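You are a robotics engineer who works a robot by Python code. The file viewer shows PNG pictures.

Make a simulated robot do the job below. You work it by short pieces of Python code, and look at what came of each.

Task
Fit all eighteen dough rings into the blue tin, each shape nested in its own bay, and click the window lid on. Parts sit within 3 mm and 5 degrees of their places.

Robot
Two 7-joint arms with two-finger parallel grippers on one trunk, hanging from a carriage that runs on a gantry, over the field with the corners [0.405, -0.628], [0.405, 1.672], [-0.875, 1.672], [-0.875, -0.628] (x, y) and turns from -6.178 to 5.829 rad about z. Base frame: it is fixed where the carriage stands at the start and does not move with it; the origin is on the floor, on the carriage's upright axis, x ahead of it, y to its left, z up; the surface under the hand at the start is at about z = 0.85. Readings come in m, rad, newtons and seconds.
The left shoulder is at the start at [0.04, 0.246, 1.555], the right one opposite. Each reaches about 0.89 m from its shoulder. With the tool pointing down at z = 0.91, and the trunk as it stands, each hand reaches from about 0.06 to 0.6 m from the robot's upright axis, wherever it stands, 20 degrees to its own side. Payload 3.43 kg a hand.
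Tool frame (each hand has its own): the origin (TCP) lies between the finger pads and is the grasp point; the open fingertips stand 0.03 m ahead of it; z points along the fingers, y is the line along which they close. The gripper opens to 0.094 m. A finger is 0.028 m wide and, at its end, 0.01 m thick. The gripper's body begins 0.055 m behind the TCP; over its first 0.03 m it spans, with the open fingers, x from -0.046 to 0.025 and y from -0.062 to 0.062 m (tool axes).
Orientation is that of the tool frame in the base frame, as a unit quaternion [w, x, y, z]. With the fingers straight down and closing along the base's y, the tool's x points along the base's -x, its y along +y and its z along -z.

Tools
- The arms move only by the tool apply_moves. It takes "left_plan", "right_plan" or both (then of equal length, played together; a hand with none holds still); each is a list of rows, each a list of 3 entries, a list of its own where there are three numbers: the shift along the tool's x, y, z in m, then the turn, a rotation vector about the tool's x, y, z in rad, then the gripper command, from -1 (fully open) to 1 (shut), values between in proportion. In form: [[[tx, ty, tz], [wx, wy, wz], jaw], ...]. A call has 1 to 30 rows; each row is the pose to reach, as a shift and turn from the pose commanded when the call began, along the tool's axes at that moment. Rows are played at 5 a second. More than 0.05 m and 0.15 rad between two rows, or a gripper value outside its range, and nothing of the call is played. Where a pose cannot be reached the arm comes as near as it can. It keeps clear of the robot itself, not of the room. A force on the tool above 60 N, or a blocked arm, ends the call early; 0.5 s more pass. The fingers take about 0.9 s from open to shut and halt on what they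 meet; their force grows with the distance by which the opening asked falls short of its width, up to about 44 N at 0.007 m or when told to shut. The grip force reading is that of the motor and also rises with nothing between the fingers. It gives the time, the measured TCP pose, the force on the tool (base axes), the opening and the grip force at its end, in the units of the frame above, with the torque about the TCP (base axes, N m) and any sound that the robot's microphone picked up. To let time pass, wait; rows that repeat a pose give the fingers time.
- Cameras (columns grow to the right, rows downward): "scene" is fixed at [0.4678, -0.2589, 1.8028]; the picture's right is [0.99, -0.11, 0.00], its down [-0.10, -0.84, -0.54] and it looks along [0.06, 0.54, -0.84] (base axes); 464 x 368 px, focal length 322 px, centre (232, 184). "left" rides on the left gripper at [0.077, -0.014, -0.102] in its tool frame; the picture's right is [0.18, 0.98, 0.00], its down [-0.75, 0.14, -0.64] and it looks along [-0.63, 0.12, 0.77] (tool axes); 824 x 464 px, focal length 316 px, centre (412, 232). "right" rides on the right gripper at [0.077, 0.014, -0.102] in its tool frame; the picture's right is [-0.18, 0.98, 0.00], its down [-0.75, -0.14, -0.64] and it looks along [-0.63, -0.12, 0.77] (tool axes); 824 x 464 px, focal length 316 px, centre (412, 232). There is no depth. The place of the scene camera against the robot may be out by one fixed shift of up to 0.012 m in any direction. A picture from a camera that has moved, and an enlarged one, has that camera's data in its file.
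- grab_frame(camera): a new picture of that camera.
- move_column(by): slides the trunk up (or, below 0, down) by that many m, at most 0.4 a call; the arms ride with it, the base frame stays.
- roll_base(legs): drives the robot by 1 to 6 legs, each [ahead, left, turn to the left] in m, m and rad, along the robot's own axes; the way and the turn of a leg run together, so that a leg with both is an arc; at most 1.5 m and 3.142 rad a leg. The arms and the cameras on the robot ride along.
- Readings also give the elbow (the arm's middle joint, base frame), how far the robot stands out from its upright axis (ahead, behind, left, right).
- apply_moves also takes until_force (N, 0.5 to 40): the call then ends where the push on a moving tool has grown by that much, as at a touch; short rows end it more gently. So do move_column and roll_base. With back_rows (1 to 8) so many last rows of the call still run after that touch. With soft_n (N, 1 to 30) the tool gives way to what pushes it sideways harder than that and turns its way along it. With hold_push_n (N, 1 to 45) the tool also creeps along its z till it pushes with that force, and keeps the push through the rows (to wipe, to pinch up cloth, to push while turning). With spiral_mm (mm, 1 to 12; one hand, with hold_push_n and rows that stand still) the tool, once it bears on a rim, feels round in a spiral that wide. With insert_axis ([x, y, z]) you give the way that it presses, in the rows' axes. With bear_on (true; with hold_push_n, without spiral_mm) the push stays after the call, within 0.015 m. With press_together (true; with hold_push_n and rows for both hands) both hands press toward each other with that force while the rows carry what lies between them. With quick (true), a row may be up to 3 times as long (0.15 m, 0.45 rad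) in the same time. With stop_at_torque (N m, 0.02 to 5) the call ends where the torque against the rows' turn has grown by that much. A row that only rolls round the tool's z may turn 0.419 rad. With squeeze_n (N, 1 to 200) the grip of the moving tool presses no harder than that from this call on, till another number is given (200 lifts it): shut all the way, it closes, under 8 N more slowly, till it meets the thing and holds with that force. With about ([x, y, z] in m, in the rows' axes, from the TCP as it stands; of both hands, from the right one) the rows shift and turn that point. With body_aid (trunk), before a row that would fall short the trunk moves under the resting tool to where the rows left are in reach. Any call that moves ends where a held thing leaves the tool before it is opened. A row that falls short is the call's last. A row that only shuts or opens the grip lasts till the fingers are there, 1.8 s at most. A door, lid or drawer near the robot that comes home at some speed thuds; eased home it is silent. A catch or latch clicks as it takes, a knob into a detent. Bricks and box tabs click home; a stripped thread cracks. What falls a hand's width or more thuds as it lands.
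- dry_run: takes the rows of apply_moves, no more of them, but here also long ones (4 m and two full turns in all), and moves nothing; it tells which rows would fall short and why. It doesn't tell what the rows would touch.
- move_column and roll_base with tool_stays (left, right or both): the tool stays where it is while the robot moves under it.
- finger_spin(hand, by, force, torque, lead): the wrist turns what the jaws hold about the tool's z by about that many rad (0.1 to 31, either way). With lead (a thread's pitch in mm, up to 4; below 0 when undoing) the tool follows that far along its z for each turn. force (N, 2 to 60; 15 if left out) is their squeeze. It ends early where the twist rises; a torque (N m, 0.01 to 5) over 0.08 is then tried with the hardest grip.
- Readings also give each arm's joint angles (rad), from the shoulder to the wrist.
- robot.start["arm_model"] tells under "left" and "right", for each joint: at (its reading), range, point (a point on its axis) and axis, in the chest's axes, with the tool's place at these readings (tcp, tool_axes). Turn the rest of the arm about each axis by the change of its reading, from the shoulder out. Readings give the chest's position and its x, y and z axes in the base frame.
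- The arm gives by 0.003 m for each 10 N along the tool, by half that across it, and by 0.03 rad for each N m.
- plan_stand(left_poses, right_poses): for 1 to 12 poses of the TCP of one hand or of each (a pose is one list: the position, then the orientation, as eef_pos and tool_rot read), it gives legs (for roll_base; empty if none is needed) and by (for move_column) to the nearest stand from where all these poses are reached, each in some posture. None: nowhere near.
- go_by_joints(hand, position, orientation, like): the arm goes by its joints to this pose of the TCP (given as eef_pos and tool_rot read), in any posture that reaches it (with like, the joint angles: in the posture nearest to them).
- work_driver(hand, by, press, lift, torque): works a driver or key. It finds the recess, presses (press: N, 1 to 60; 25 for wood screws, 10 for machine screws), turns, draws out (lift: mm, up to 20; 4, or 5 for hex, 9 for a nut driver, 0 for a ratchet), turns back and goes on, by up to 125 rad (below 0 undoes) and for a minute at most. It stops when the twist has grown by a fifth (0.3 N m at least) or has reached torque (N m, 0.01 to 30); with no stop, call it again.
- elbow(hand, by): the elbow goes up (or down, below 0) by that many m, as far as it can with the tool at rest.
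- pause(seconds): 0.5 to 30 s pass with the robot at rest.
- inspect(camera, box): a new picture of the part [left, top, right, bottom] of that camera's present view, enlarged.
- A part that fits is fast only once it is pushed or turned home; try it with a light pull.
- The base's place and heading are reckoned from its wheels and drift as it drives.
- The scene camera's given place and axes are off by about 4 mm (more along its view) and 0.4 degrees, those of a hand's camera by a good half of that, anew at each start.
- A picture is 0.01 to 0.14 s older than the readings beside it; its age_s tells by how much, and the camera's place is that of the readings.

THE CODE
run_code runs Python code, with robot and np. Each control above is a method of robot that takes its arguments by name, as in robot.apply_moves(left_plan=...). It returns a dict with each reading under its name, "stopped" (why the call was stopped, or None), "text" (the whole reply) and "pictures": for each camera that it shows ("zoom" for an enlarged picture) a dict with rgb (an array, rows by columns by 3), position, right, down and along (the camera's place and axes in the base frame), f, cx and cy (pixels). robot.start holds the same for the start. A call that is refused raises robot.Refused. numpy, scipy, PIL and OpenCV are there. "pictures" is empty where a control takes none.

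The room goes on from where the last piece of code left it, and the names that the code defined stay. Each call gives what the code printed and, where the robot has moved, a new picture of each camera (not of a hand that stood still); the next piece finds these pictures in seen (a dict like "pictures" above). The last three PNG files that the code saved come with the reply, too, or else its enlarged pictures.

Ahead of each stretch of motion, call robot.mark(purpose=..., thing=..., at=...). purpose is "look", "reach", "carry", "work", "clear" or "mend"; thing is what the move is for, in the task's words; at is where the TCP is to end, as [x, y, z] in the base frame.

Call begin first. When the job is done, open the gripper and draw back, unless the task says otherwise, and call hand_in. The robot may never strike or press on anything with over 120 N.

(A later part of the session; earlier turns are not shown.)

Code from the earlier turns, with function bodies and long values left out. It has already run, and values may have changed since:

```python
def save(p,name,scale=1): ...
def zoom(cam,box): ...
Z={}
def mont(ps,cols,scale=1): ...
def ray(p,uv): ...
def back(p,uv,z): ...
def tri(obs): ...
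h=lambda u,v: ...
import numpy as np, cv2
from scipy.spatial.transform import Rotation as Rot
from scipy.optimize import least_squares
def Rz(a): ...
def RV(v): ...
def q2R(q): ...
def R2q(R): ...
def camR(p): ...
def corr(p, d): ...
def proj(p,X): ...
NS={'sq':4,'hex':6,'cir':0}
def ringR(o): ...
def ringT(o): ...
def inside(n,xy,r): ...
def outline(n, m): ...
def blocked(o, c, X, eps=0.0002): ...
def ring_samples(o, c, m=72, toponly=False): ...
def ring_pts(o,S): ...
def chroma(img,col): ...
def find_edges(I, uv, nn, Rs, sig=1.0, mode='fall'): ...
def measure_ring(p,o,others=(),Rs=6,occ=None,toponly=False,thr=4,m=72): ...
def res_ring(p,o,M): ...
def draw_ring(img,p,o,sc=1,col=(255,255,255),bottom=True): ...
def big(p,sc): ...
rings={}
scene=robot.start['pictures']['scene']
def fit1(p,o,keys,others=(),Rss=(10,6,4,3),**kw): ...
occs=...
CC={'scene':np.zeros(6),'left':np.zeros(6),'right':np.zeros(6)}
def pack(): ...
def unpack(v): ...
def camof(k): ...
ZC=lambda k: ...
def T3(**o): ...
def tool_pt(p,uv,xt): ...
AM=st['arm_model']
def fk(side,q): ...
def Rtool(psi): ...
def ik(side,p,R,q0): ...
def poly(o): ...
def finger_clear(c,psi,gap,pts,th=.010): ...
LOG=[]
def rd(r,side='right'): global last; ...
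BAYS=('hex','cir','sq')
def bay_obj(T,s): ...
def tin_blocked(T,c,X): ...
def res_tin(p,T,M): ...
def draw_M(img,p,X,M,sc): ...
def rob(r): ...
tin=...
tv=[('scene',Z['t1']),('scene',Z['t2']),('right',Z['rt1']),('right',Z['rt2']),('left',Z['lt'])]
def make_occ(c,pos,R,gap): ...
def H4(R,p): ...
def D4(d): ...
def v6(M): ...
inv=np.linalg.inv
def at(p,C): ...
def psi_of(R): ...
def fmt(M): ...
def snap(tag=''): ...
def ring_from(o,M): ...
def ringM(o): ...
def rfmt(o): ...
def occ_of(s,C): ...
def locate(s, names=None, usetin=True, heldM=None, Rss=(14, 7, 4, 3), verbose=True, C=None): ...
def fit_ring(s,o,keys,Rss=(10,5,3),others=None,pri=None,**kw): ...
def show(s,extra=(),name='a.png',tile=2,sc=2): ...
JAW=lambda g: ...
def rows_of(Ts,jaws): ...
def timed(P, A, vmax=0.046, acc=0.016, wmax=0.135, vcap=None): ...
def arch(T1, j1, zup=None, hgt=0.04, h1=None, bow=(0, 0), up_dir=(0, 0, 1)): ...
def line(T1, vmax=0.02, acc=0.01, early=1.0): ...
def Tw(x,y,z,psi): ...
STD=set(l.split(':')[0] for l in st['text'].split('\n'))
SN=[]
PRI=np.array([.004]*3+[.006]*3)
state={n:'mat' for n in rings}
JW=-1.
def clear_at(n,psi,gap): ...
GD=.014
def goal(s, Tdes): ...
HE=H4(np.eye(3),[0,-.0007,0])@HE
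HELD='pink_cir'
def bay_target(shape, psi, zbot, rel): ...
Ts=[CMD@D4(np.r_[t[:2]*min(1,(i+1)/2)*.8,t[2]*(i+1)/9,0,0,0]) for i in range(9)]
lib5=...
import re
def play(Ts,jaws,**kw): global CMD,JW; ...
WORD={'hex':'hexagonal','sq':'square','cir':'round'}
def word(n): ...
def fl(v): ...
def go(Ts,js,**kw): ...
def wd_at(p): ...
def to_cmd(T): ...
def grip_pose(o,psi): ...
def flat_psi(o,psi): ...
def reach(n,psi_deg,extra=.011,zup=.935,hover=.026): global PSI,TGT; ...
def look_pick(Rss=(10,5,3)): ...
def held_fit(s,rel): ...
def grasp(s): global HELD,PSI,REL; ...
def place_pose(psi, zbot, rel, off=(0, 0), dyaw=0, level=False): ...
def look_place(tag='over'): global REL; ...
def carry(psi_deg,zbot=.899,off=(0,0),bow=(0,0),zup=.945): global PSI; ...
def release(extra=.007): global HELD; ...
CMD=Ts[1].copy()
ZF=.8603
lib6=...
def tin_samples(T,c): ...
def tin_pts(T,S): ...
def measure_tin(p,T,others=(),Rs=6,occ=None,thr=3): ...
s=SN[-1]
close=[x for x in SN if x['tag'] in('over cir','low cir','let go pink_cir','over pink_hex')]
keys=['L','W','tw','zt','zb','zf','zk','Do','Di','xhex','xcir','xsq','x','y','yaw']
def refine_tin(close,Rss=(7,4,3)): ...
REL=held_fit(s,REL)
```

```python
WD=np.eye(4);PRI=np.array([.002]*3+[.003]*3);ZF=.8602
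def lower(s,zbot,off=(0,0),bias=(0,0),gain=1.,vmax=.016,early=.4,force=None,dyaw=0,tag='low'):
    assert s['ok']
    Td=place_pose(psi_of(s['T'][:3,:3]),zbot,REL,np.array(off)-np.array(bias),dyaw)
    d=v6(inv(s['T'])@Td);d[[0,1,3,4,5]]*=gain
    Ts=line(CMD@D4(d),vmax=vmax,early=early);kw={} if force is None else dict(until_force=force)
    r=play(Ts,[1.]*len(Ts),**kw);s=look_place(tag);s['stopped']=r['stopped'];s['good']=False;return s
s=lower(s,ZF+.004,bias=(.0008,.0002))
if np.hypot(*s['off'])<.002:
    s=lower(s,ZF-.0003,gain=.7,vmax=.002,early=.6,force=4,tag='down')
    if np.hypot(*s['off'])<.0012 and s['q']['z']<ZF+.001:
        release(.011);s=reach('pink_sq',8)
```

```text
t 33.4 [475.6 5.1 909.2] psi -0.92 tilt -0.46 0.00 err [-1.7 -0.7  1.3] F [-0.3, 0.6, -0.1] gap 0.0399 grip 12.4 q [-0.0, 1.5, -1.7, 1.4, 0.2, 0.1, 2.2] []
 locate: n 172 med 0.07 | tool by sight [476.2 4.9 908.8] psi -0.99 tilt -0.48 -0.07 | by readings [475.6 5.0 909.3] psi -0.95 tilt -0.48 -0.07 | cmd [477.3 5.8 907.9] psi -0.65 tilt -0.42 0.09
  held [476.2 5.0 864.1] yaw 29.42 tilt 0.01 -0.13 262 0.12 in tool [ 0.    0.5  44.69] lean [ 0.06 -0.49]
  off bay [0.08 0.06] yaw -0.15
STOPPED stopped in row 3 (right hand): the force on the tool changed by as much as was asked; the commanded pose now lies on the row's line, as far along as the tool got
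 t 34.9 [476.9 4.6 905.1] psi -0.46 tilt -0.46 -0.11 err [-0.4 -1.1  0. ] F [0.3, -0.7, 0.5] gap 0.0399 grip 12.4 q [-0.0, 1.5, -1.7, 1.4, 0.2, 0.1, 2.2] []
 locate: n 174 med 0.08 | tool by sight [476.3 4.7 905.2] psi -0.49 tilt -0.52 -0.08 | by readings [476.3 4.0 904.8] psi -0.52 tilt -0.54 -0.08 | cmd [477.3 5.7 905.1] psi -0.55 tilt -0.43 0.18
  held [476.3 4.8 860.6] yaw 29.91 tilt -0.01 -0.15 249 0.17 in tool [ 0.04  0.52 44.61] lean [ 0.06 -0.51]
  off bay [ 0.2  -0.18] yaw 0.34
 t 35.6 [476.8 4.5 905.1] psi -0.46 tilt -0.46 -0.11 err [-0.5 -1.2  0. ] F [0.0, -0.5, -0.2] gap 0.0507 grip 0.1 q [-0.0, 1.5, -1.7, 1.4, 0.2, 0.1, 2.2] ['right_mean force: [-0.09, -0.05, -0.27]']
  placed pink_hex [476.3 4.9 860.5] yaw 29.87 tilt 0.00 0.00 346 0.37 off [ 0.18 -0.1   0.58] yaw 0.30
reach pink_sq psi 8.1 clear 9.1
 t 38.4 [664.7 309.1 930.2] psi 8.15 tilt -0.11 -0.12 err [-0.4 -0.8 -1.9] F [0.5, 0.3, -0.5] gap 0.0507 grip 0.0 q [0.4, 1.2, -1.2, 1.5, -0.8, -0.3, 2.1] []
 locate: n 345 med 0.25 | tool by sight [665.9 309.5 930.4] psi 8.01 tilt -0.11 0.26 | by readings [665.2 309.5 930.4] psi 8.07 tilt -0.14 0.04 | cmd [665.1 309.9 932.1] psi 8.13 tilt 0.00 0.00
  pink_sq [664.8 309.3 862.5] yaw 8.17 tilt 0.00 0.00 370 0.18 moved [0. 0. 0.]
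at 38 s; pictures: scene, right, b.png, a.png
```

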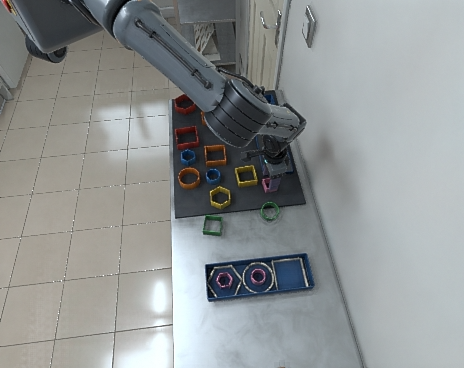

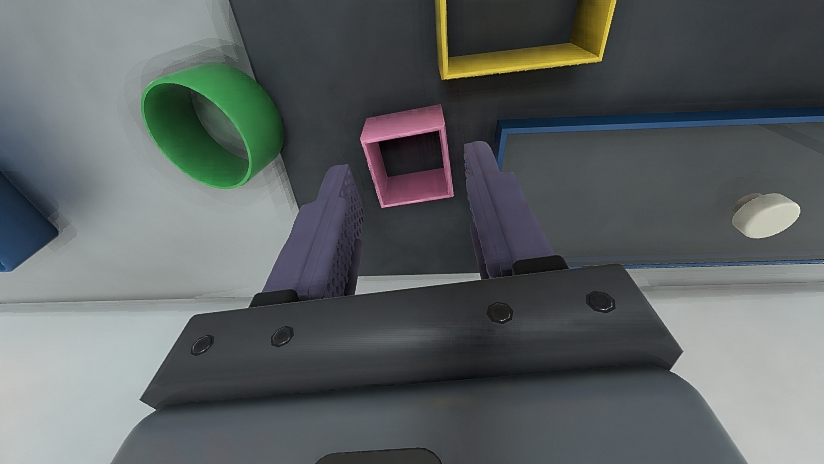

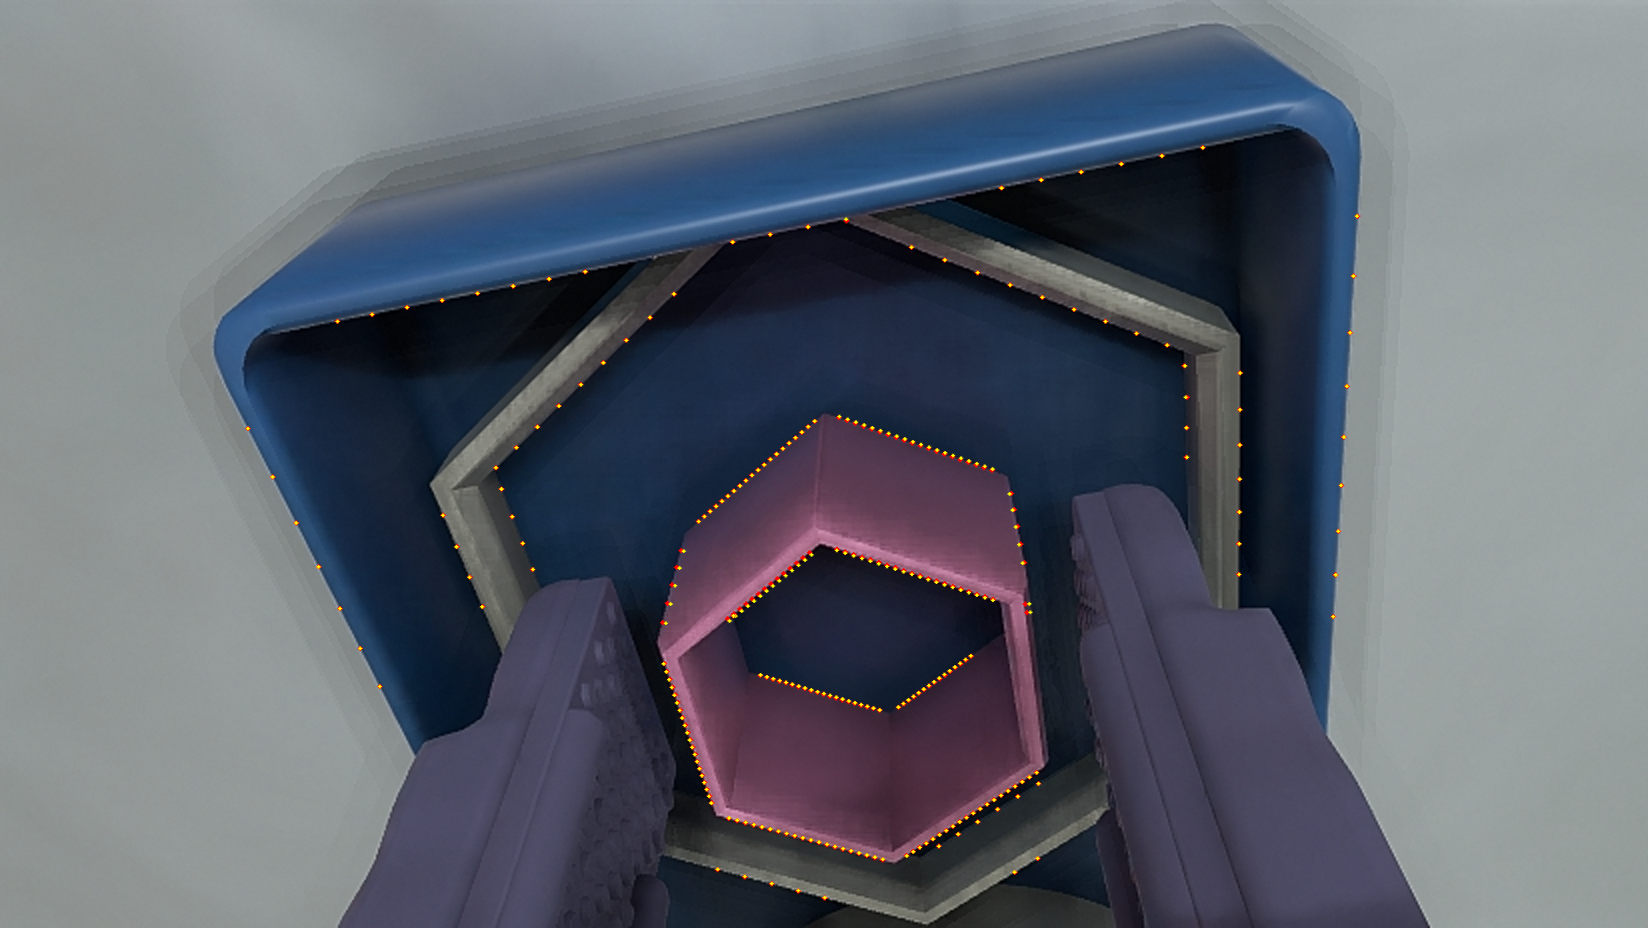

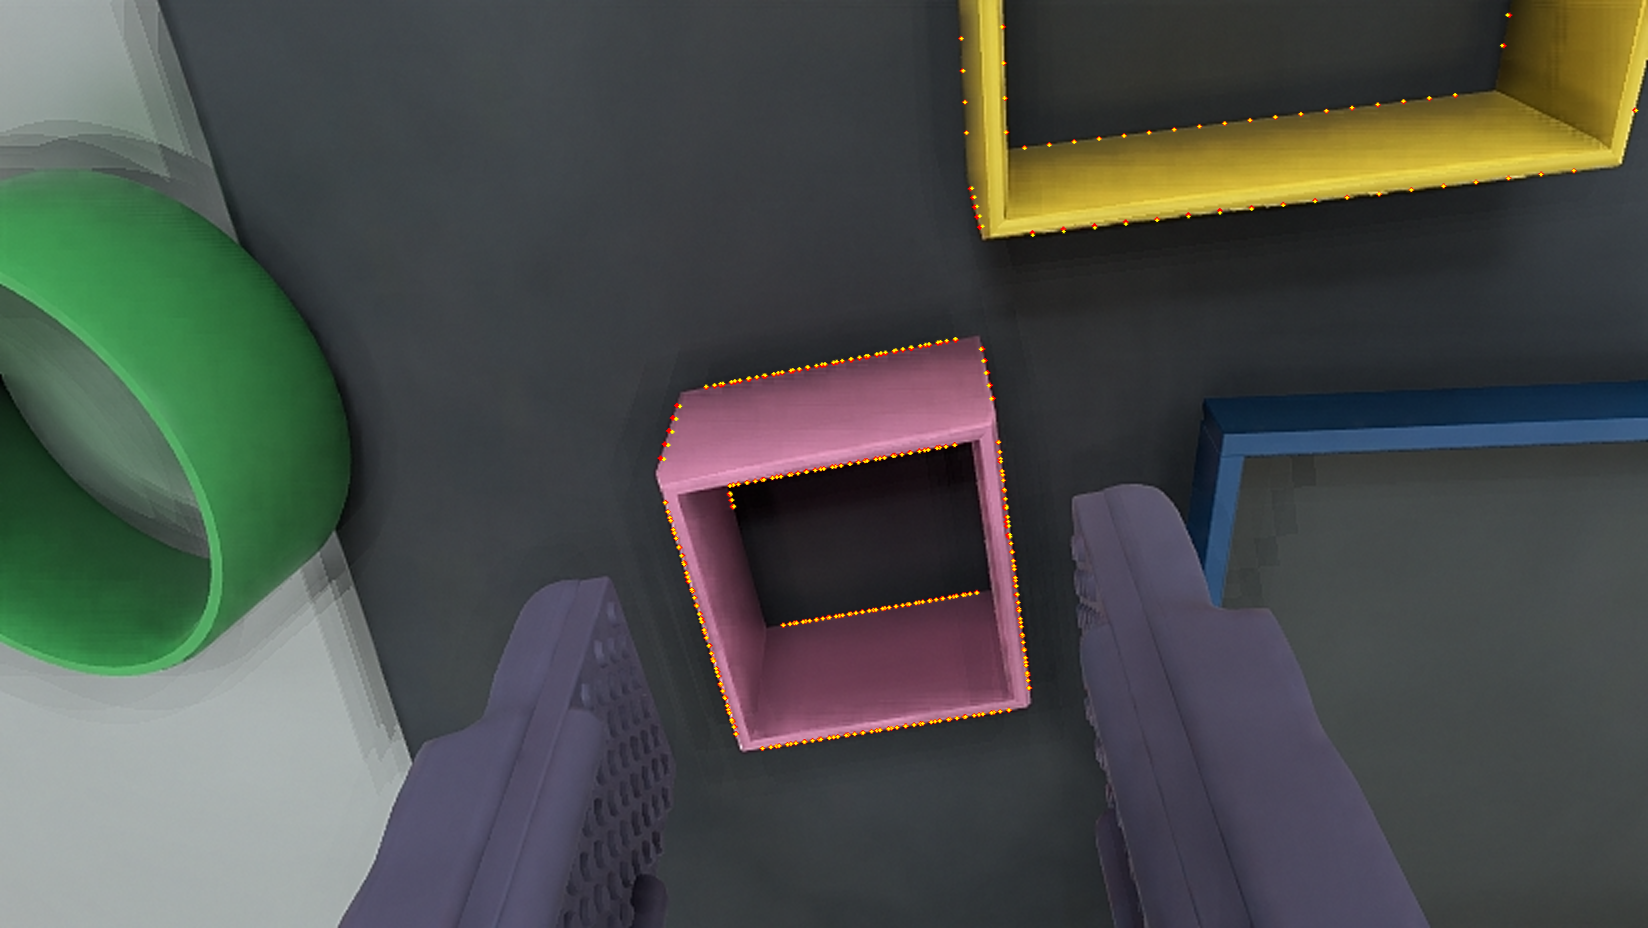

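```python
ZF=.8605
def draw_M(img,p,X,M,sc):
    for a,b in zip(proj(p,X),M['uv']):
        cv2.circle(img,tuple(np.round((b*sc-.5)*16).astype(int)),14,(255,0,0),-1,cv2.LINE_AA,4)
        cv2.circle(img,tuple(np.round((a*sc-.5)*16).astype(int)),10,(255,255,0),-1,cv2.LINE_AA,4)
_show=show
def show(s,extra=(),name='a.png',tile=2,sc=1): _show(s,extra,name,tile,sc)
def multi_fit(o,keys,snaps,Rss=(16,10,6,4)):
    o=dict(o)
    for Rs in Rss:
        Ms=[(at(p,x['C']),measure_ring(at(p,x['C']),o,[],Rs,occ=occ_of(x,x['C']))) for x in snaps for p in x['tiles'][:2]];Ms=[(p,M) for p,M in Ms if M is not None and len(M['S'])>8]
        def f(v,raw=False):
            q=dict(o);q.update(zip(keys,v));r=[res_ring(p,q,M) for p,M in Ms]
            return r if raw else rob(np.concatenate(r)/max(.6,Rs/4))
        r=least_squares(f,[o[k] for k in keys],x_scale='jac');o.update(zip(keys,r.x))
    print(rfmt(o),[(len(a),round(float(np.median(abs(a))),2)) for a in f(r.x,True)]);return o
sn=[x for x in SN if x['tag'] in('over cir','over pink_hex','hover pink_hex','hover pink_sq')]
rings['green_cir'].update(multi_fit(rings['green_cir'],['x','y','z','tx','ty'],sn))
s=grasp(s)
s=carry(0,zbot=.898)
```

```text
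[647.0 213.7 857.9] yaw 3.51 tilt 11.04 -0.09 [(52, 0.76), (39, 0.59), (19, 0.46), (104, 0.33)]
 t 39.7 [664.4 307.6 907.9] psi 8.15 tilt -0.11 -0.12 err [ 0.3 -2.2 -0.9] F [0.6, 0.1, -0.8] gap 0.0507 grip 0.0 q [0.4, 1.2, -1.2, 1.5, -0.8, -0.3, 2.1] []
 locate: n 313 med 0.27 | tool by sight [664.2 308.6 908.5] psi 8.02 tilt -0.03 0.22 | by readings [664.4 308.4 908.4] psi 8.08 tilt -0.04 -0.05 | cmd [664.1 309.8 908.8] psi 8.29 tilt 0.12 -0.26
  pink_sq [664.9 309.3 862.5] yaw 8.18 tilt 0.00 0.00 309 0.22 moved [0. 0. 0.]
  in tool [-1.   0.6 46. ]
 t 41.0 [664.3 308.1 907.6] psi 8.15 tilt -0.20 -0.36 err [ 0.2 -1.7 -1.2] F [-0.1, 0.0, -0.2] gap 0.0393 grip 11.7 q [0.4, 1.2, -1.2, 1.5, -0.8, -0.3, 2.1] ['right_mean force: [0.06, -0.02, 0.06]']
  held [665.2 309.7 862.2] yaw 7.45 tilt -0.39 -0.00 221 0.24 in tool [-0.93  0.47 45.81] lean [-0.21  0.21]
 t 43.8 [664.9 2.5 942.5] psi 0.46 tilt 0.23 -0.46 err [-2.8 -1.6 -0.4] F [0.2, 1.2, -0.6] gap 0.0393 grip 12.6 q [0.2, 1.4, -1.4, 1.0, -0.4, 0.4, 2.0] []
 locate: n 276 med 0.12 | tool by sight [665.4 3.6 942.7] psi 0.40 tilt 0.15 -0.50 | by readings [665.1 2.9 942.4] psi 0.47 tilt 0.12 -0.49 | cmd [667.7 4.1 942.9] psi 0.24 tilt 0.21 -0.20
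  held [666.6 4.3 897.0] yaw -0.19 tilt 0.06 -0.27 256 0.28 in tool [-0.79  0.5  45.68] lean [-0.24  0.09]
  off bay [-1.11  0.72] yaw 0.24
at 44 s; pictures: scene, right, a.png
```

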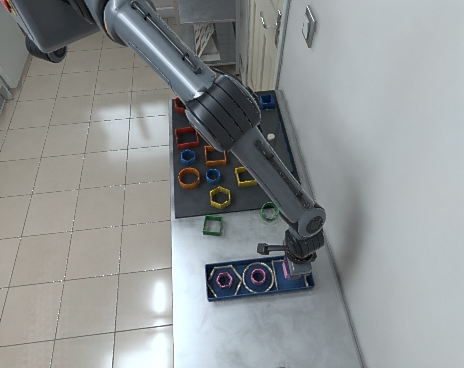

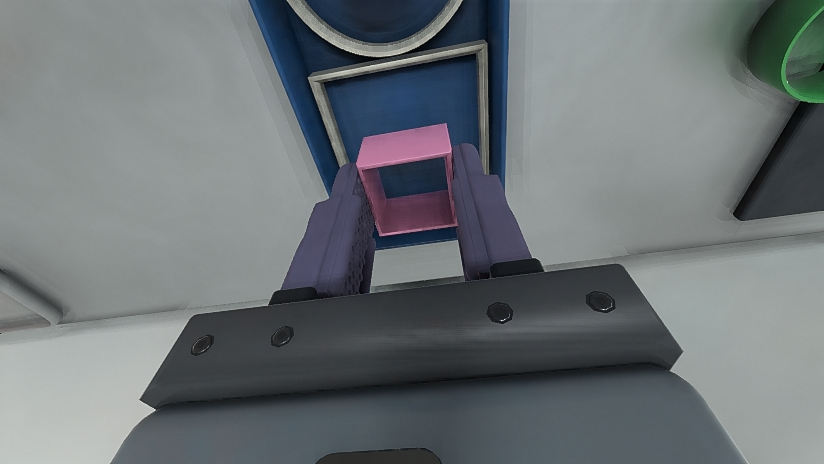

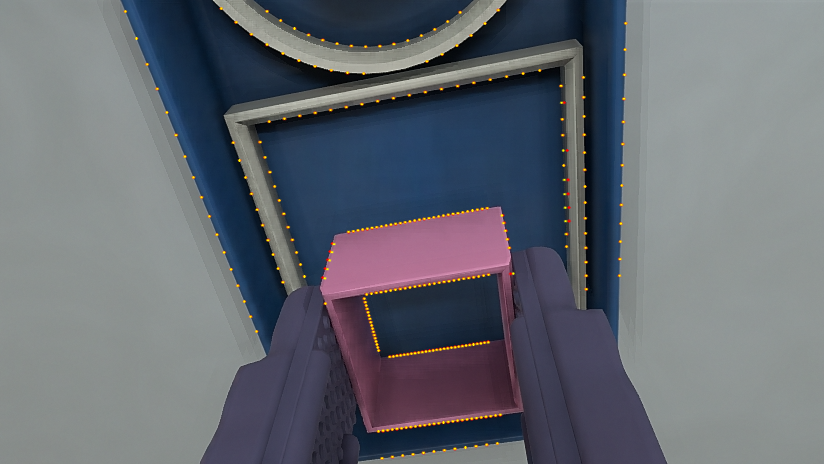

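```python
s=lower(s,ZF+.004,bias=(.0007,.0001))
if np.hypot(*s['off'])<.002:
    s=lower(s,ZF,gain=.7,vmax=.002,early=.6,force=4,tag='down')
    if np.hypot(*s['off'])<.0012 and s['q']['z']<ZF+.001:
        release(.011)
A=zoom('scene',[270,130,390,290]);save(A,'a.png',2);Z['sw']=A
pc=corr(A,CC['scene'])
im=big(A,2)
for x in(.80,.82,.84):
    uv=proj(pc,[[x,-.1,.853],[x,.6,.853]])*2;cv2.line(im,tuple(uv[0].astype(int)),tuple(uv[1].astype(int)),(255,0,0),1)
save(im,'a.png')
for n in('blue_sq','blue_hex','blue_cir'): print(n,[(a,clear_at(n,flat_psi(rings[n],np.radians(a)),.058)) for a in(-30,0,30,60,90)])
```

```text
t 44.9 [667.1 1.8 909.6] psi -0.11 tilt 0.11 -0.00 err [-1.  -1.5 -0.7] F [0.7, 0.6, 0.4] gap 0.0393 grip 12.4 q [0.2, 1.3, -1.4, 0.8, -0.4, 0.4, 1.9] []
 locate: n 262 med 0.11 | tool by sight [666.7 2.4 910.3] psi -0.08 tilt 0.21 -0.03 | by readings [667.1 2.5 909.7] psi -0.03 tilt 0.21 0.01 | cmd [668.1 3.3 910.3] psi 0.00 tilt 0.15 0.06
  held [667.6 3.2 864.4] yaw -0.52 tilt 0.42 0.18 220 0.21 in tool [-0.92  0.7  45.9 ] lean [-0.21 -0.21]
  off bay [-0.11 -0.3 ] yaw -0.09
 t 45.6 [667.7 2.8 906.4] psi -0.11 tilt -0.23 0.11 err [-0.4 -1.  -0. ] F [-0.2, -0.5, -0.7] gap 0.0393 grip 12.3 q [0.2, 1.3, -1.4, 0.8, -0.4, 0.4, 1.9] []
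 locate: n 264 med 0.08 | tool by sight [667.0 3.4 907.0] psi -0.09 tilt -0.21 -0.01 | by readings [667.7 2.8 906.5] psi -0.20 tilt -0.19 -0.01 | cmd [668.1 3.8 906.4] psi 0.07 tilt -0.15 -0.06
  held [667.9 3.9 861.1] yaw -0.54 tilt 0.04 0.18 220 0.21 in tool [-0.92  0.7  45.87] lean [-0.2  -0.24]
  off bay [0.16 0.4 ] yaw -0.11
 t 46.4 [667.5 3.1 906.8] psi -0.11 tilt -0.34 0.11 err [-0.6 -0.7  0.4] F [0.9, -0.8, 0.9] gap 0.0504 grip 0.0 q [0.2, 1.3, -1.4, 0.8, -0.4, 0.4, 1.9] ['right_mean force: [-0.1, 0.12, 0.04]']
  placed pink_sq [667.2 2.7 860.5] yaw -0.34 tilt 0.00 0.00 309 0.2 off [-0.54 -0.81  0.54] yaw 0.09
blue_sq [(-30, np.float64(-0.6)), (0, np.float64(-0.6)), (30, np.float64(-0.6)), (60, np.float64(13.4)), (90, np.float64(13.4))]
blue_hex [(-30, np.float64(15.2)), (0, np.float64(13.5)), (30, np.float64(13.5)), (60, np.float64(23.7)), (90, np.float64(23.7))]
blue_cir [(-30, np.float64(14.9)), (0, np.float64(11.6)), (30, np.float64(12.9)), (60, np.float64(7.0)), (90, np.float64(8.2))]
at 46 s; pictures: scene, right, b.png, a.png
```

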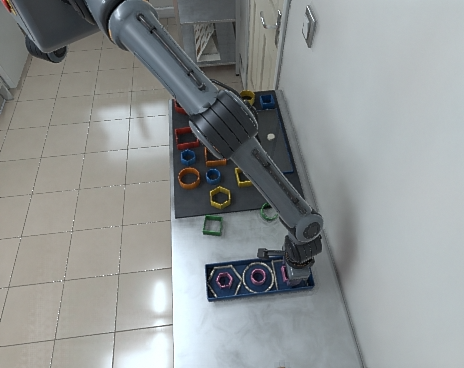

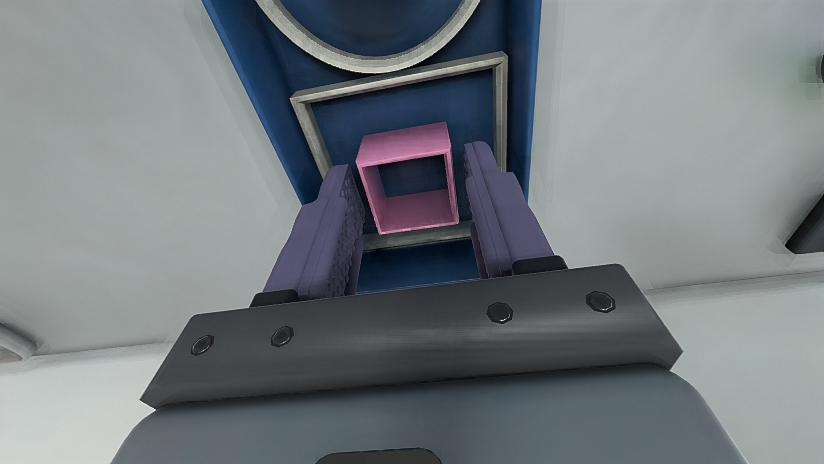

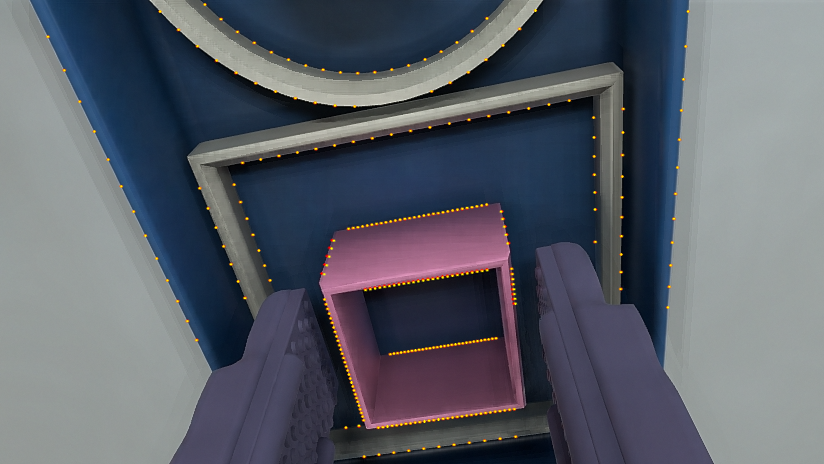

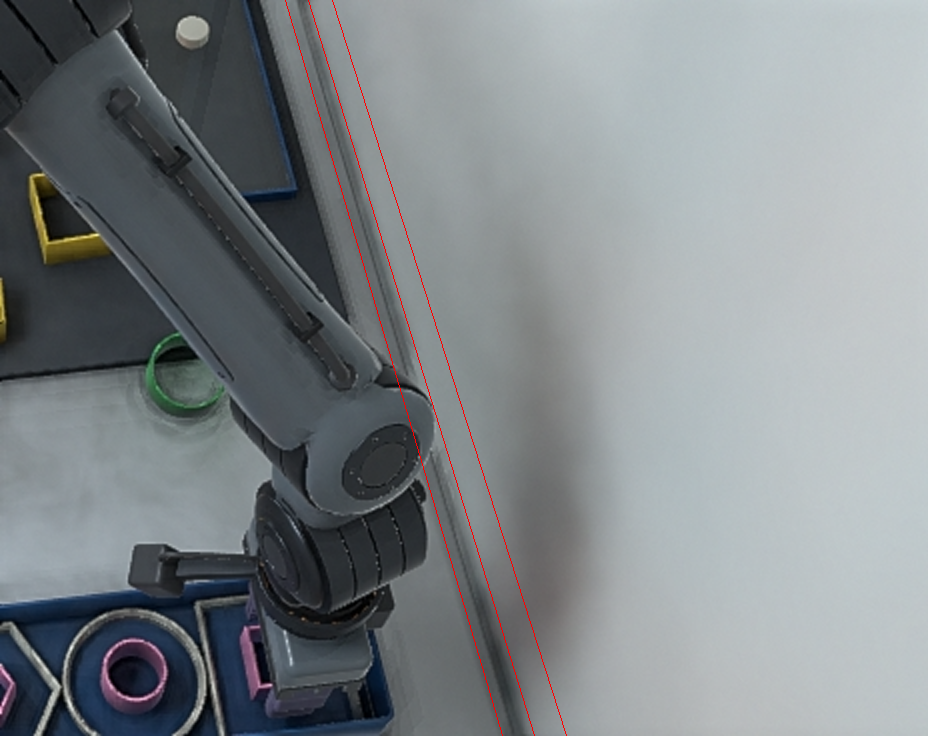

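```python
lib7=r'''
ORDER=['pink','blue','green','yellow','orange','red']
def inner_of(n):
    o=rings[n];i=ORDER.index(o['col']);return None if i==0 else rings[ORDER[i-1]+'_'+o['shape']]
def offs(o):
    b=bay_obj(tin,o['shape']);st_=2*np.pi/max(NS[o['shape']],1)
    return np.array([o['x']-b['x'],o['y']-b['y']]),(0. if o['shape']=='cir' else (o['yaw']-b['yaw']+st_/2)%st_-st_/2)
def aim(n):
    q=inner_of(n)
    return (np.zeros(2),0.) if q is None else (offs(q)[0]*.5,offs(q)[1]*.5)
def check_tin(update=False,name='c.png'):
    ps=[zoom('scene',[198,245,274,305]),zoom('scene',[222,244,298,304]),zoom('scene',[245,243,321,303])]
    C=corr(ps[0],CC['scene']);C=H4(camR(C),C['position']);oth=[o for n,o in rings.items() if state[n]=='tin'];T=dict(tin)
    for Rs in(5,3):
        Ms=[(at(p,C),measure_tin(at(p,C),T,oth,Rs)) for p in ps]
        def f(v):
            U=dict(T);U.update(x=v[0],y=v[1],yaw=v[2]);return rob(np.concatenate([res_tin(p,U,M) for p,M in Ms if M is not None])/.7)
        r=least_squares(f,[T['x'],T['y'],T['yaw']],x_scale='jac');T.update(x=r.x[0],y=r.x[1],yaw=r.x[2])
    print(' tin moved',np.round((r.x-[tin['x'],tin['y'],tin['yaw']])*[1e3,1e3,57.3],2),len(r.fun),round(float(np.median(abs(r.fun))),2))
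    C=H4(Rz(tin['yaw']),[tin['x'],tin['y'],0])@inv(H4(Rz(T['yaw']),[T['x'],T['y'],0]))@C
    out=[]
    for p,sh in zip(ps,BAYS):
        pc=at(p,C);txt=' '+sh
        for c in ORDER:
            n=c+'_'+sh
            if state[n]!='tin': continue
            o=dict(rings[n]);o['z']=ZF;keys=['x','y']+(['yaw'] if sh!='cir' else [])
            k,med=fit1(pc,o,keys,[q for q in oth if q is not rings[n]],Rss=(3,2,2),toponly=True,occ=lambda X:tin_blocked(tin,C[:3,3],X))
            a,b=offs(o);a0,b0=offs(rings[n]);txt+=' | %s %.1f %.1f %.1f (d %.1f n%d)'%(c,*(a*1e3),np.degrees(b),np.hypot(*(a-a0))*1e3,k)
            if update: rings[n].update(o)
        print(txt);u,v=proj(pc,ringT(bay_obj(tin,sh))+[0,0,.025]).astype(int);u=min(max(u,125),339);out.append(p['rgb'][max(v-115,0):][:230,u-125:u+125])
    save(np.hstack(out),name,1.6)
def sane(s):
    assert s['ok'],'held ring not seen well'
    assert sum(len(M['S']) for _,_,M in s['Ms'])>80
    assert np.linalg.norm(s['T'][:3,3]-s['Tm'][:3,3])<.003,'tin not where it was'
def insert(s,bias=(.0005,0),extra=.007,stop=False):
    off,dy=aim(HELD);sane(s);top=ZF+rings[HELD]['H']
    if np.hypot(*(s['off']+bias-off))>.0009:
        s=lower(s,top+.002,off,np.array(bias)*.5,vmax=.004,early=.6,dyaw=dy,tag='entry');sane(s);bias=np.array(bias)*.4
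        assert np.hypot(*(s['off']-off))<.0015
    s=lower(s,ZF+.004,off,bias,vmax=.005,early=.1,force=3,dyaw=dy);sane(s)
    assert not s['stopped'] and np.hypot(*(s['off']-off))<.0017
    s=lower(s,ZF-.0012,off*.6,gain=.7,vmax=.0015,early=.5,force=3,dyaw=dy*.6,tag='down');sane(s)
    assert np.hypot(*s['off'])<.0015 and s['q']['z']<ZF+.0008
    return s if stop else release(extra)
'''
open('lib7.py','w').write(lib7);exec(lib7)
s=reach('blue_sq',93);check_tin()
```

```text
reach blue_sq psi 93.2 clear 13.2
STOPPED stopped in row 18 (right hand): the arm was blocked; the commanded pose is now the measured one
 t 50.3 [717.3 620.0 950.5] psi 81.57 tilt -0.28 0.67 err [-2.7 -2.1 -3.6] F [-0.3, -0.2, 0.0] gap 0.0583 grip 0.1 q [0.9, 0.5, -1.4, 1.0, -1.2, -0.4, 1.1] ['the right forearm leant on something, up to 33 N', 'stops so far: 1']
Traceback (most recent call last):
  File "code31", line 50, in <module>
    s=reach('blue_sq',93);check_tin()
AssertionError
at 50 s; pictures: scene, right
```

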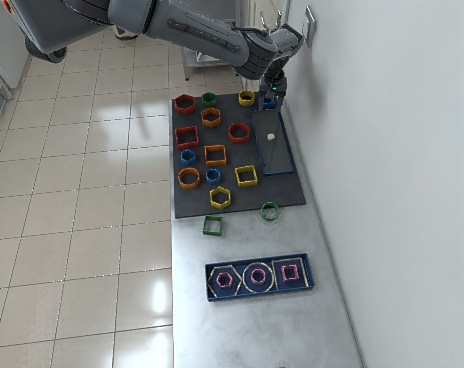

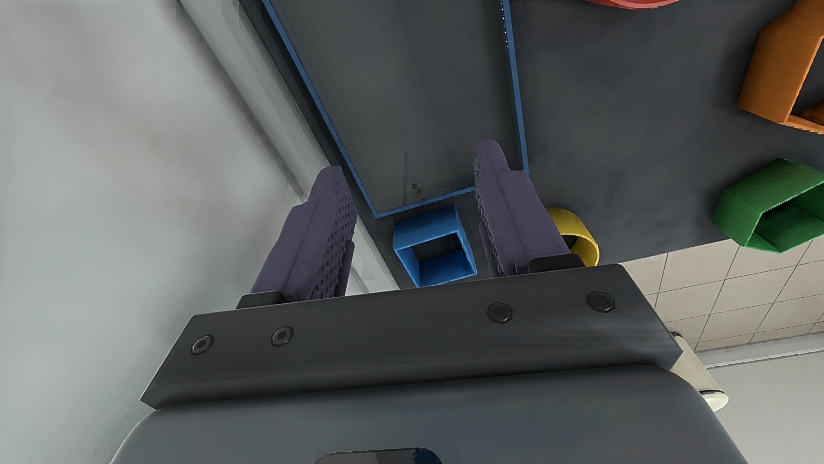

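```python
print(last['text'])
def chest(r): return H4(np.array(r['chest axes']).T,r['chest position'])
def joints_world(r,q=None):
    Cc=chest(r);x,R,pts,axs=fk('right',r['right_joint angles'] if q is None else q)
    return Cc[:3,:3]@x+Cc[:3,3],pts@Cc[:3,:3].T+Cc[:3,3],axs@Cc[:3,:3].T
x,pts,axs=joints_world(last);print(x);print(np.c_[pts,axs])
A=zoom('scene',[215,5,335,115]);pc=corr(A,CC['scene']);im=big(A,2.5)
for i in(3,4,5,6):
    a,b=proj(pc,[pts[i],pts[i]+axs[i]*.05])*2.5;cv2.circle(im,tuple(a.astype(int)),4,(255,0,0),-1);cv2.line(im,tuple(a.astype(int)),tuple(b.astype(int)),(255,255,0),1)
save(im,'a.png')
```

```text
time: 50.3
left_eef_pos: [0.1408, 1.0609, 1.058]
left_tool_rot: [-0.001, -0.284, 0.959, 0.001]
left_wrist_force: [-0.5, 0.5, -0.8]
left_torque: [0.04, -0.01, 0.0]
left_finger_gap: 0.0939
left_grip_force: 0.1
left_joint angles: [-0.279, -0.08, 0.513, 2.136, 0.243, -1.862, -0.747]
left_elbow: [-0.0106, 0.7422, 1.1774]
right_eef_pos: [0.7173, 0.62, 0.9505]
right_tool_rot: [-0.006, -0.653, 0.757, 0.002]
right_wrist_force: [-0.3, -0.2, 0.0]
right_torque: [-0.02, -0.02, 0.0]
right_finger_gap: 0.0583
right_grip_force: 0.1
right_joint angles: [0.942, 0.527, -1.37, 1.005, -1.162, -0.363, 1.07]
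right_elbow: [0.6, 0.3919, 1.3319]
right joints allow a turn about the tool's z of: [5.236, -4.712]
the right forearm leant on something, up to 33 N
trunk travel left (down, up): [-0.663, 0.118]
robot x, y, heading: [0.1388, 0.5582, 0.576]
stands out: [0.585, 0.104, 0.483, 0.464]
chest position: [0.1391, 0.5597, 1.5097]
chest axes: [[0.839, 0.5441, -0.001], [-0.5441, 0.839, 0.0002], [0.001, 0.0004, 1.0]]
stops so far: 1
stopped in row 18 (right hand): the arm was blocked; the commanded pose is now the measured one
[0.7185 0.6197 0.9507]
[[ 0.2669  0.4361  1.5096  0.5441 -0.839  -0.0002]
 [ 0.3066  0.3749  1.5096 -0.4943 -0.3203 -0.8082]
 [ 0.3939  0.3706  1.4579  0.8596 -0.0419 -0.5092]
 [ 0.597   0.3917  1.3331  0.5102  0.125   0.851 ]
 [ 0.7438  0.6045  1.2137  0.7406 -0.5668 -0.3607]
 [ 0.7208  0.6208  1.1407  0.604   0.7969 -0.012 ]
 [ 0.7201  0.6205  1.0857 -0.0121 -0.0058 -0.9999]]
at 50 s; pictures: a.png
```

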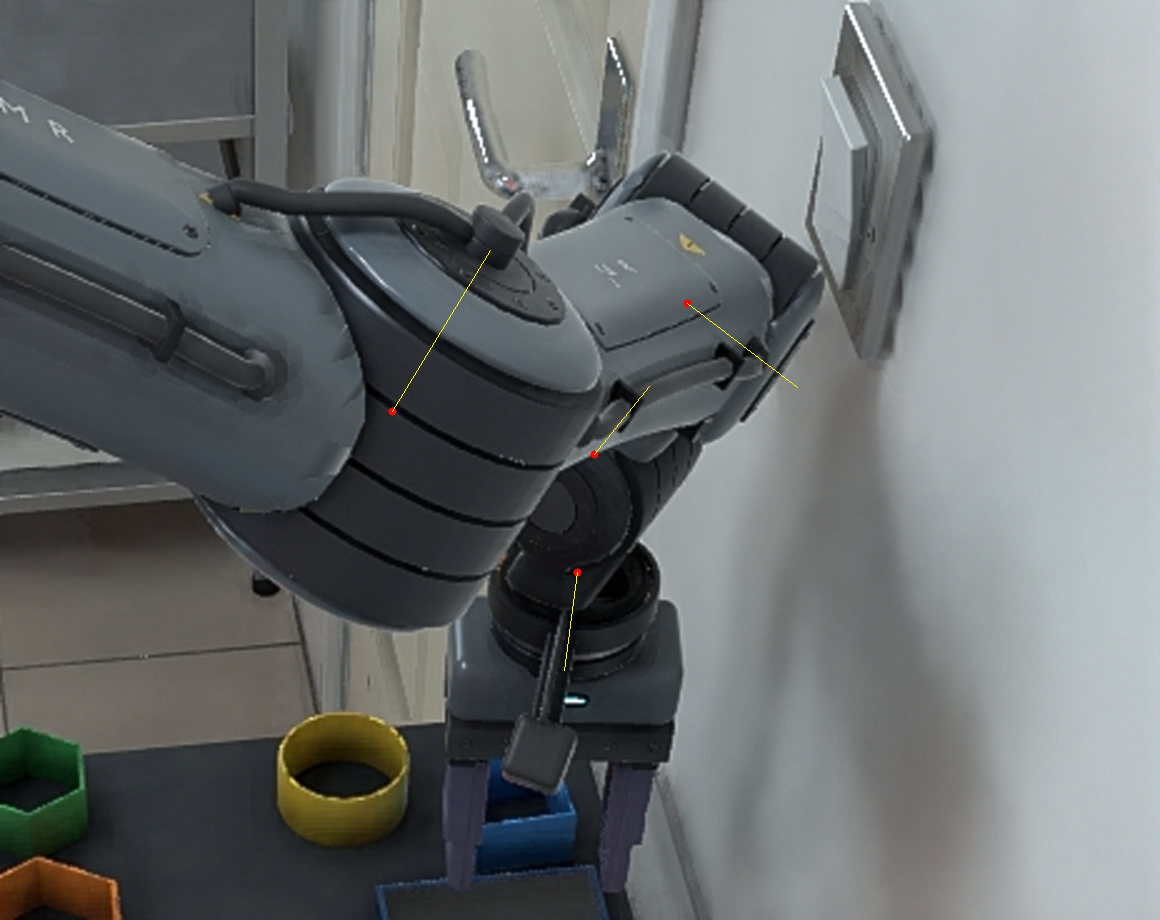

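```python
def back_x(p,uv,x):
    d=ray(p,np.array(uv,float));return p['position']+d*(x-p['position'][0])/d[0]
for nm,uv in dict(top_far=(862,2),top_near=(934,130),bot_near=(885,357)).items(): print(nm,back_x(pc,np.array(uv)/2.5,.815),back_x(pc,np.array(uv)/2.5,.825))
now=robot.grab_frame(camera='scene')['pictures']['scene']
a=scene['rgb'][0:56,294:326];b=now['rgb'][0:56,294:326]
print(scene['rgb'][100:300,350:450].mean((0,1)),now['rgb'][100:300,350:450].mean((0,1)),scene['rgb'][20:60,20:90].mean((0,1)),now['rgb'][100:300,20:90].mean((0,1)))
B=zoom('scene',[280,0,340,56])
save(np.hstack([cv2.resize(x,None,fx=12,fy=12,interpolation=cv2.INTER_CUBIC) for x in(a,b)]),'a.png');save(B,'b.png',2)
```

```text
top_far [0.815  0.6793 1.277 ] [0.825  0.7068 1.2616]
top_near [0.815  0.5862 1.2838] [0.825  0.611  1.2686]
bot_near [0.815  0.5846 1.199 ] [0.825  0.6093 1.1813]
[173.5569 180.2412 182.159 ] [181.3259 188.6587 190.8605] [106.0764 104.0725  97.8161] [159.2883 155.3786 146.1624]
at 50 s; pictures: a.png, b.png
```

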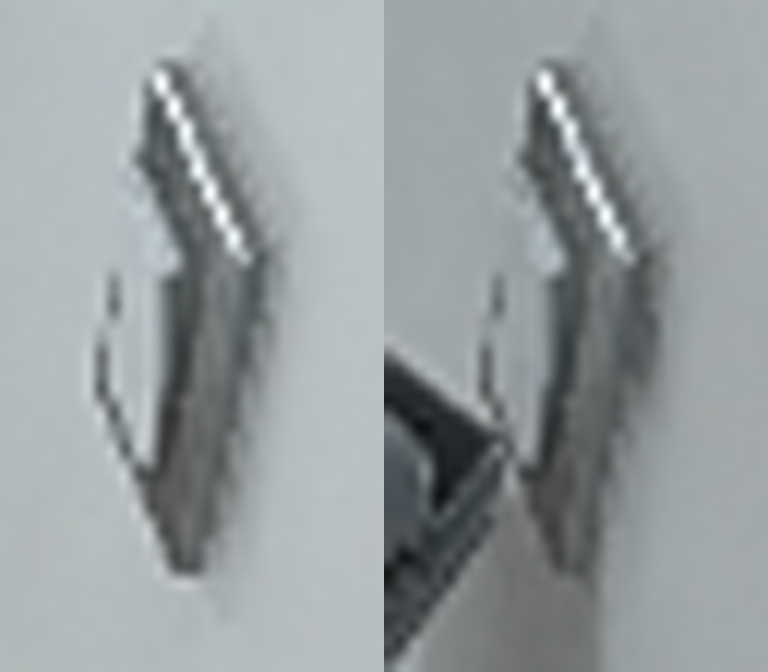

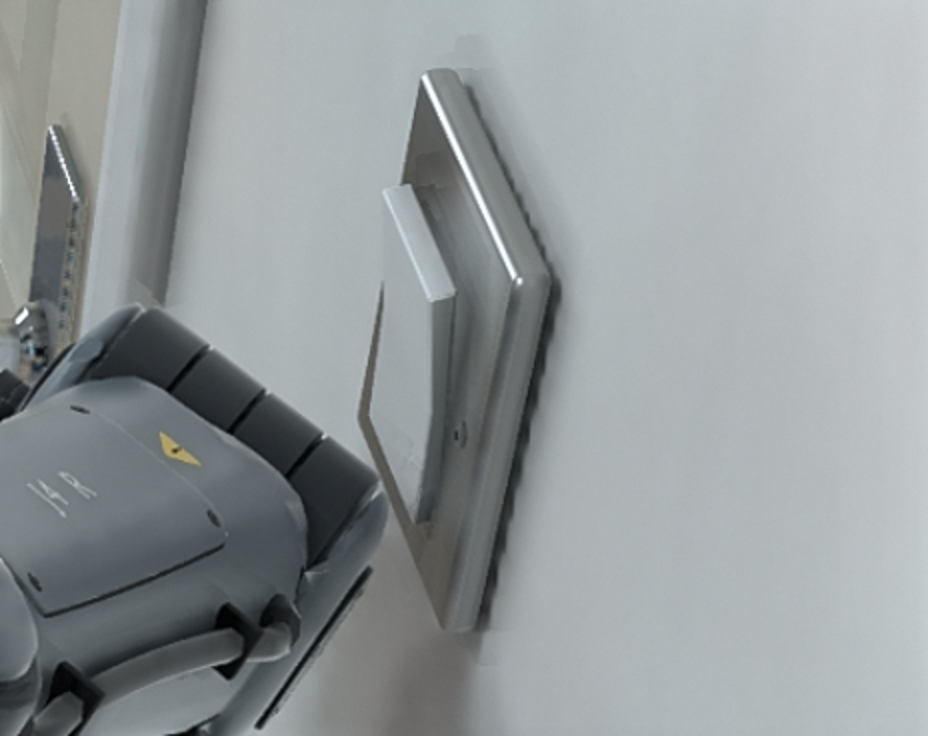

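```python
def maxx(pts,axs):
    out=[]
    for i,rr,hl in((3,.062,.065),(4,.045,.047),(5,.04,.047)):
        out.append(pts[i,0]+hl*abs(axs[i,0])+rr*np.sqrt(1-axs[i,0]**2))
    return np.round(out,3)
def self_motion(r,q,sign,n=60,target=None,step=.05):
    Cc=chest(r);q=np.array(q,float);rg=np.array(AM['right']['range']);x0,Rr,_,_=fk('right',q)
    if target is not None: M=inv(Cc)@target;x0,Rr=M[:3,3],M[:3,:3]
    out=[];nv0=None
    for k in range(n):
        for it in range(12):
            x,Rc,pts,axs=fk('right',q);e=np.r_[x0-x,.3*Rot.from_matrix(Rr@Rc.T).as_rotvec()]
            J=np.vstack([np.cross(axs,x-pts).T,.3*axs.T]);dq=np.linalg.pinv(J)@e;q=q+dq*min(1,.2/max(abs(dq).max(),1e-9))
        _,P,A_=joints_world(r,q);mg=np.minimum(q-rg[:,0],rg[:,1]-q)
        out.append((q.copy(),P,A_,mg))
        if mg.min()<0: break
        nv=np.linalg.svd(J)[2][-1]
        if nv0 is None: nv*=sign*np.sign((np.cross(axs[:3],pts[3]-pts[:3]).T@nv[:3])[2])
        else: nv*=np.sign(nv@nv0)
        nv0=nv;q=q+nv*step
    return out
for nm,tg in(('here',None),('blue_sq',grip_pose(rings['blue_sq'],np.radians(93)))):
    print(nm)
    for q,P,A_,mg in self_motion(last,last['right_joint angles'],-1,n=22,target=tg,step=.2): print(q.round(2),'elbow',P[3].round(3),'maxx',maxx(P,A_),mg.min().round(2))
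for r_ in LOG:
    _,P,A_=joints_world(r_);print(r_['time'],np.round(r_['right_eef_pos'],2),'elbow z %.2f'%P[3,2],maxx(P,A_))
```

```text
here
[ 0.94  0.53 -1.37  1.01 -1.16 -0.36  1.07] elbow [0.597 0.392 1.333] maxx [0.683 0.809 0.781] 0.3
[ 0.88  0.52 -1.23  0.99 -1.2  -0.46  1.  ] elbow [0.589 0.389 1.32 ] maxx [0.676 0.812 0.782] 0.27
[ 0.82  0.5  -1.08  0.97 -1.23 -0.55  0.94] elbow [0.58  0.388 1.307] maxx [0.668 0.815 0.782] 0.24
[ 0.76  0.48 -0.94  0.96 -1.26 -0.65  0.87] elbow [0.57  0.387 1.295] maxx [0.659 0.816 0.783] 0.21
[ 0.7   0.45 -0.79  0.95 -1.27 -0.75  0.8 ] elbow [0.56  0.388 1.283] maxx [0.649 0.815 0.782] 0.19
[ 0.65  0.41 -0.65  0.94 -1.28 -0.86  0.72] elbow [0.549 0.39  1.271] maxx [0.638 0.812 0.782] 0.18
[ 0.6   0.38 -0.52  0.94 -1.28 -0.96  0.65] elbow [0.537 0.393 1.26 ] maxx [0.626 0.808 0.781] 0.18
[ 0.56  0.33 -0.39  0.95 -1.27 -1.07  0.56] elbow [0.525 0.397 1.25 ] maxx [0.614 0.802 0.78 ] 0.19
[ 0.51  0.29 -0.26  0.97 -1.24 -1.17  0.46] elbow [0.512 0.402 1.239] maxx [0.6   0.793 0.778] 0.22
[ 0.47  0.24 -0.15  0.99 -1.19 -1.26  0.35] elbow [0.498 0.407 1.23 ] maxx [0.585 0.784 0.775] 0.27
[ 0.44  0.2  -0.06  1.02 -1.12 -1.34  0.23] elbow [0.484 0.412 1.221] maxx [0.57  0.773 0.771] 0.34
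[ 0.4   0.16  0.01  1.06 -1.03 -1.4   0.1 ] elbow [0.47  0.416 1.214] maxx [0.556 0.763 0.77 ] 0.44
[ 0.37  0.13  0.05  1.1  -0.91 -1.44 -0.03] elbow [0.457 0.42  1.208] maxx [0.542 0.753 0.774] 0.53
[ 0.35  0.1   0.07  1.14 -0.78 -1.48 -0.17] elbow [0.446 0.423 1.203] maxx [0.531 0.743 0.778] 0.5
[ 0.32  0.08  0.08  1.17 -0.65 -1.5  -0.31] elbow [0.436 0.425 1.199] maxx [0.521 0.734 0.781] 0.48
[ 0.3   0.06  0.08  1.2  -0.5  -1.51 -0.44] elbow [0.428 0.428 1.196] maxx [0.513 0.725 0.782] 0.46
[ 0.29  0.04  0.07  1.22 -0.36 -1.52 -0.57] elbow [0.422 0.43  1.194] maxx [0.507 0.716 0.783] 0.44
[ 0.28  0.03  0.06  1.23 -0.21 -1.53 -0.7 ] elbow [0.417 0.433 1.193] maxx [0.502 0.709 0.782] 0.43
[ 0.28  0.01  0.05  1.24 -0.06 -1.53 -0.84] elbow [0.413 0.436 1.192] maxx [0.499 0.703 0.78 ] 0.42
[ 0.28  0.    0.03  1.24  0.09 -1.53 -0.97] elbow [0.411 0.44  1.192] maxx [0.498 0.698 0.777] 0.4
[ 0.29 -0.01  0.01  1.23  0.24 -1.52 -1.1 ] elbow [0.41  0.445 1.193] maxx [0.497 0.694 0.774] 0.39
[ 0.3  -0.02  0.    1.21  0.39 -1.52 -1.23] elbow [0.41  0.451 1.195] maxx [0.498 0.692 0.769] 0.38
blue_sq
[ 1.02  0.02 -1.6   0.2  -1.01 -0.08  0.69] elbow [0.536 0.551 1.33 ] maxx [0.62  0.792 0.786] 0.17
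[ 1.05 -0.02 -2.16  0.24 -0.89  0.35  1.07] elbow [0.527 0.559 1.327] maxx [0.591 0.767 0.784] 0.21
[ 1.08  0.01 -2.2   0.34 -0.86  0.34  1.14] elbow [0.539 0.551 1.335] maxx [0.601 0.766 0.782] 0.31
[ 1.12  0.03 -2.3   0.44 -0.79  0.38  1.25] elbow [0.549 0.546 1.343] maxx [0.615 0.762 0.778] 0.27
[ 1.16  0.04 -2.4   0.51 -0.72  0.42  1.37] elbow [0.555 0.544 1.351] maxx [0.626 0.758 0.774] 0.16
[ 1.19  0.04 -2.52  0.57 -0.63  0.45  1.49] elbow [0.56  0.545 1.359] maxx [0.635 0.755 0.769] 0.05
[ 1.22  0.03 -2.63  0.62 -0.54  0.49  1.6 ] elbow [0.562 0.548 1.367] maxx [0.642 0.754 0.771] -0.06
5.9 [0.42 0.83 1.07] elbow z 1.19 [0.421 0.446 0.481]
7.9 [0.39 0.65 0.94] elbow z 1.18 [0.365 0.402 0.451]
9.2 [0.37 0.63 0.93] elbow z 1.18 [0.362 0.39  0.423]
10.5 [0.37 0.63 0.91] elbow z 1.18 [0.366 0.397 0.421]
11.7 [0.37 0.63 0.91] elbow z 1.18 [0.366 0.397 0.421]
18.2 [0.57 0.   0.94] elbow z 1.48 [0.582 0.624 0.633]
20.2 [0.58 0.   0.91] elbow z 1.43 [0.583 0.629 0.639]
21.5 [0.58 0.   0.9 ] elbow z 1.43 [0.583 0.627 0.636]
22.9 [0.57 0.   0.9 ] elbow z 1.43 [0.583 0.627 0.637]
26.1 [0.61 0.44 0.93] elbow z 1.35 [0.641 0.706 0.67 ]
27.6 [0.61 0.44 0.91] elbow z 1.34 [0.638 0.706 0.672]
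28.9 [0.61 0.44 0.91] elbow z 1.34 [0.637 0.703 0.67 ]
32.3 [0.48 0.   0.94] elbow z 1.48 [0.576 0.536 0.537]
33.4 [0.48 0.01 0.91] elbow z 1.45 [0.572 0.536 0.538]
34.9 [0.48 0.   0.91] elbow z 1.45 [0.572 0.536 0.538]
35.6 [0.48 0.   0.91] elbow z 1.45 [0.572 0.536 0.537]
38.4 [0.66 0.31 0.93] elbow z 1.39 [0.621 0.743 0.727]
39.7 [0.66 0.31 0.91] elbow z 1.38 [0.623 0.739 0.725]
41.0 [0.66 0.31 0.91] elbow z 1.38 [0.623 0.738 0.723]
43.8 [0.66 0.   0.94] elbow z 1.43 [0.592 0.71  0.722]
44.9 [0.67 0.   0.91] elbow z 1.39 [0.592 0.713 0.724]
45.6 [0.67 0.   0.91] elbow z 1.39 [0.592 0.714 0.724]
46.4 [0.67 0.   0.91] elbow z 1.39 [0.592 0.714 0.724]
50.3 [0.72 0.62 0.95] elbow z 1.33 [0.683 0.809 0.781]
at 50 s; pictures: none, as the robot has not moved
```

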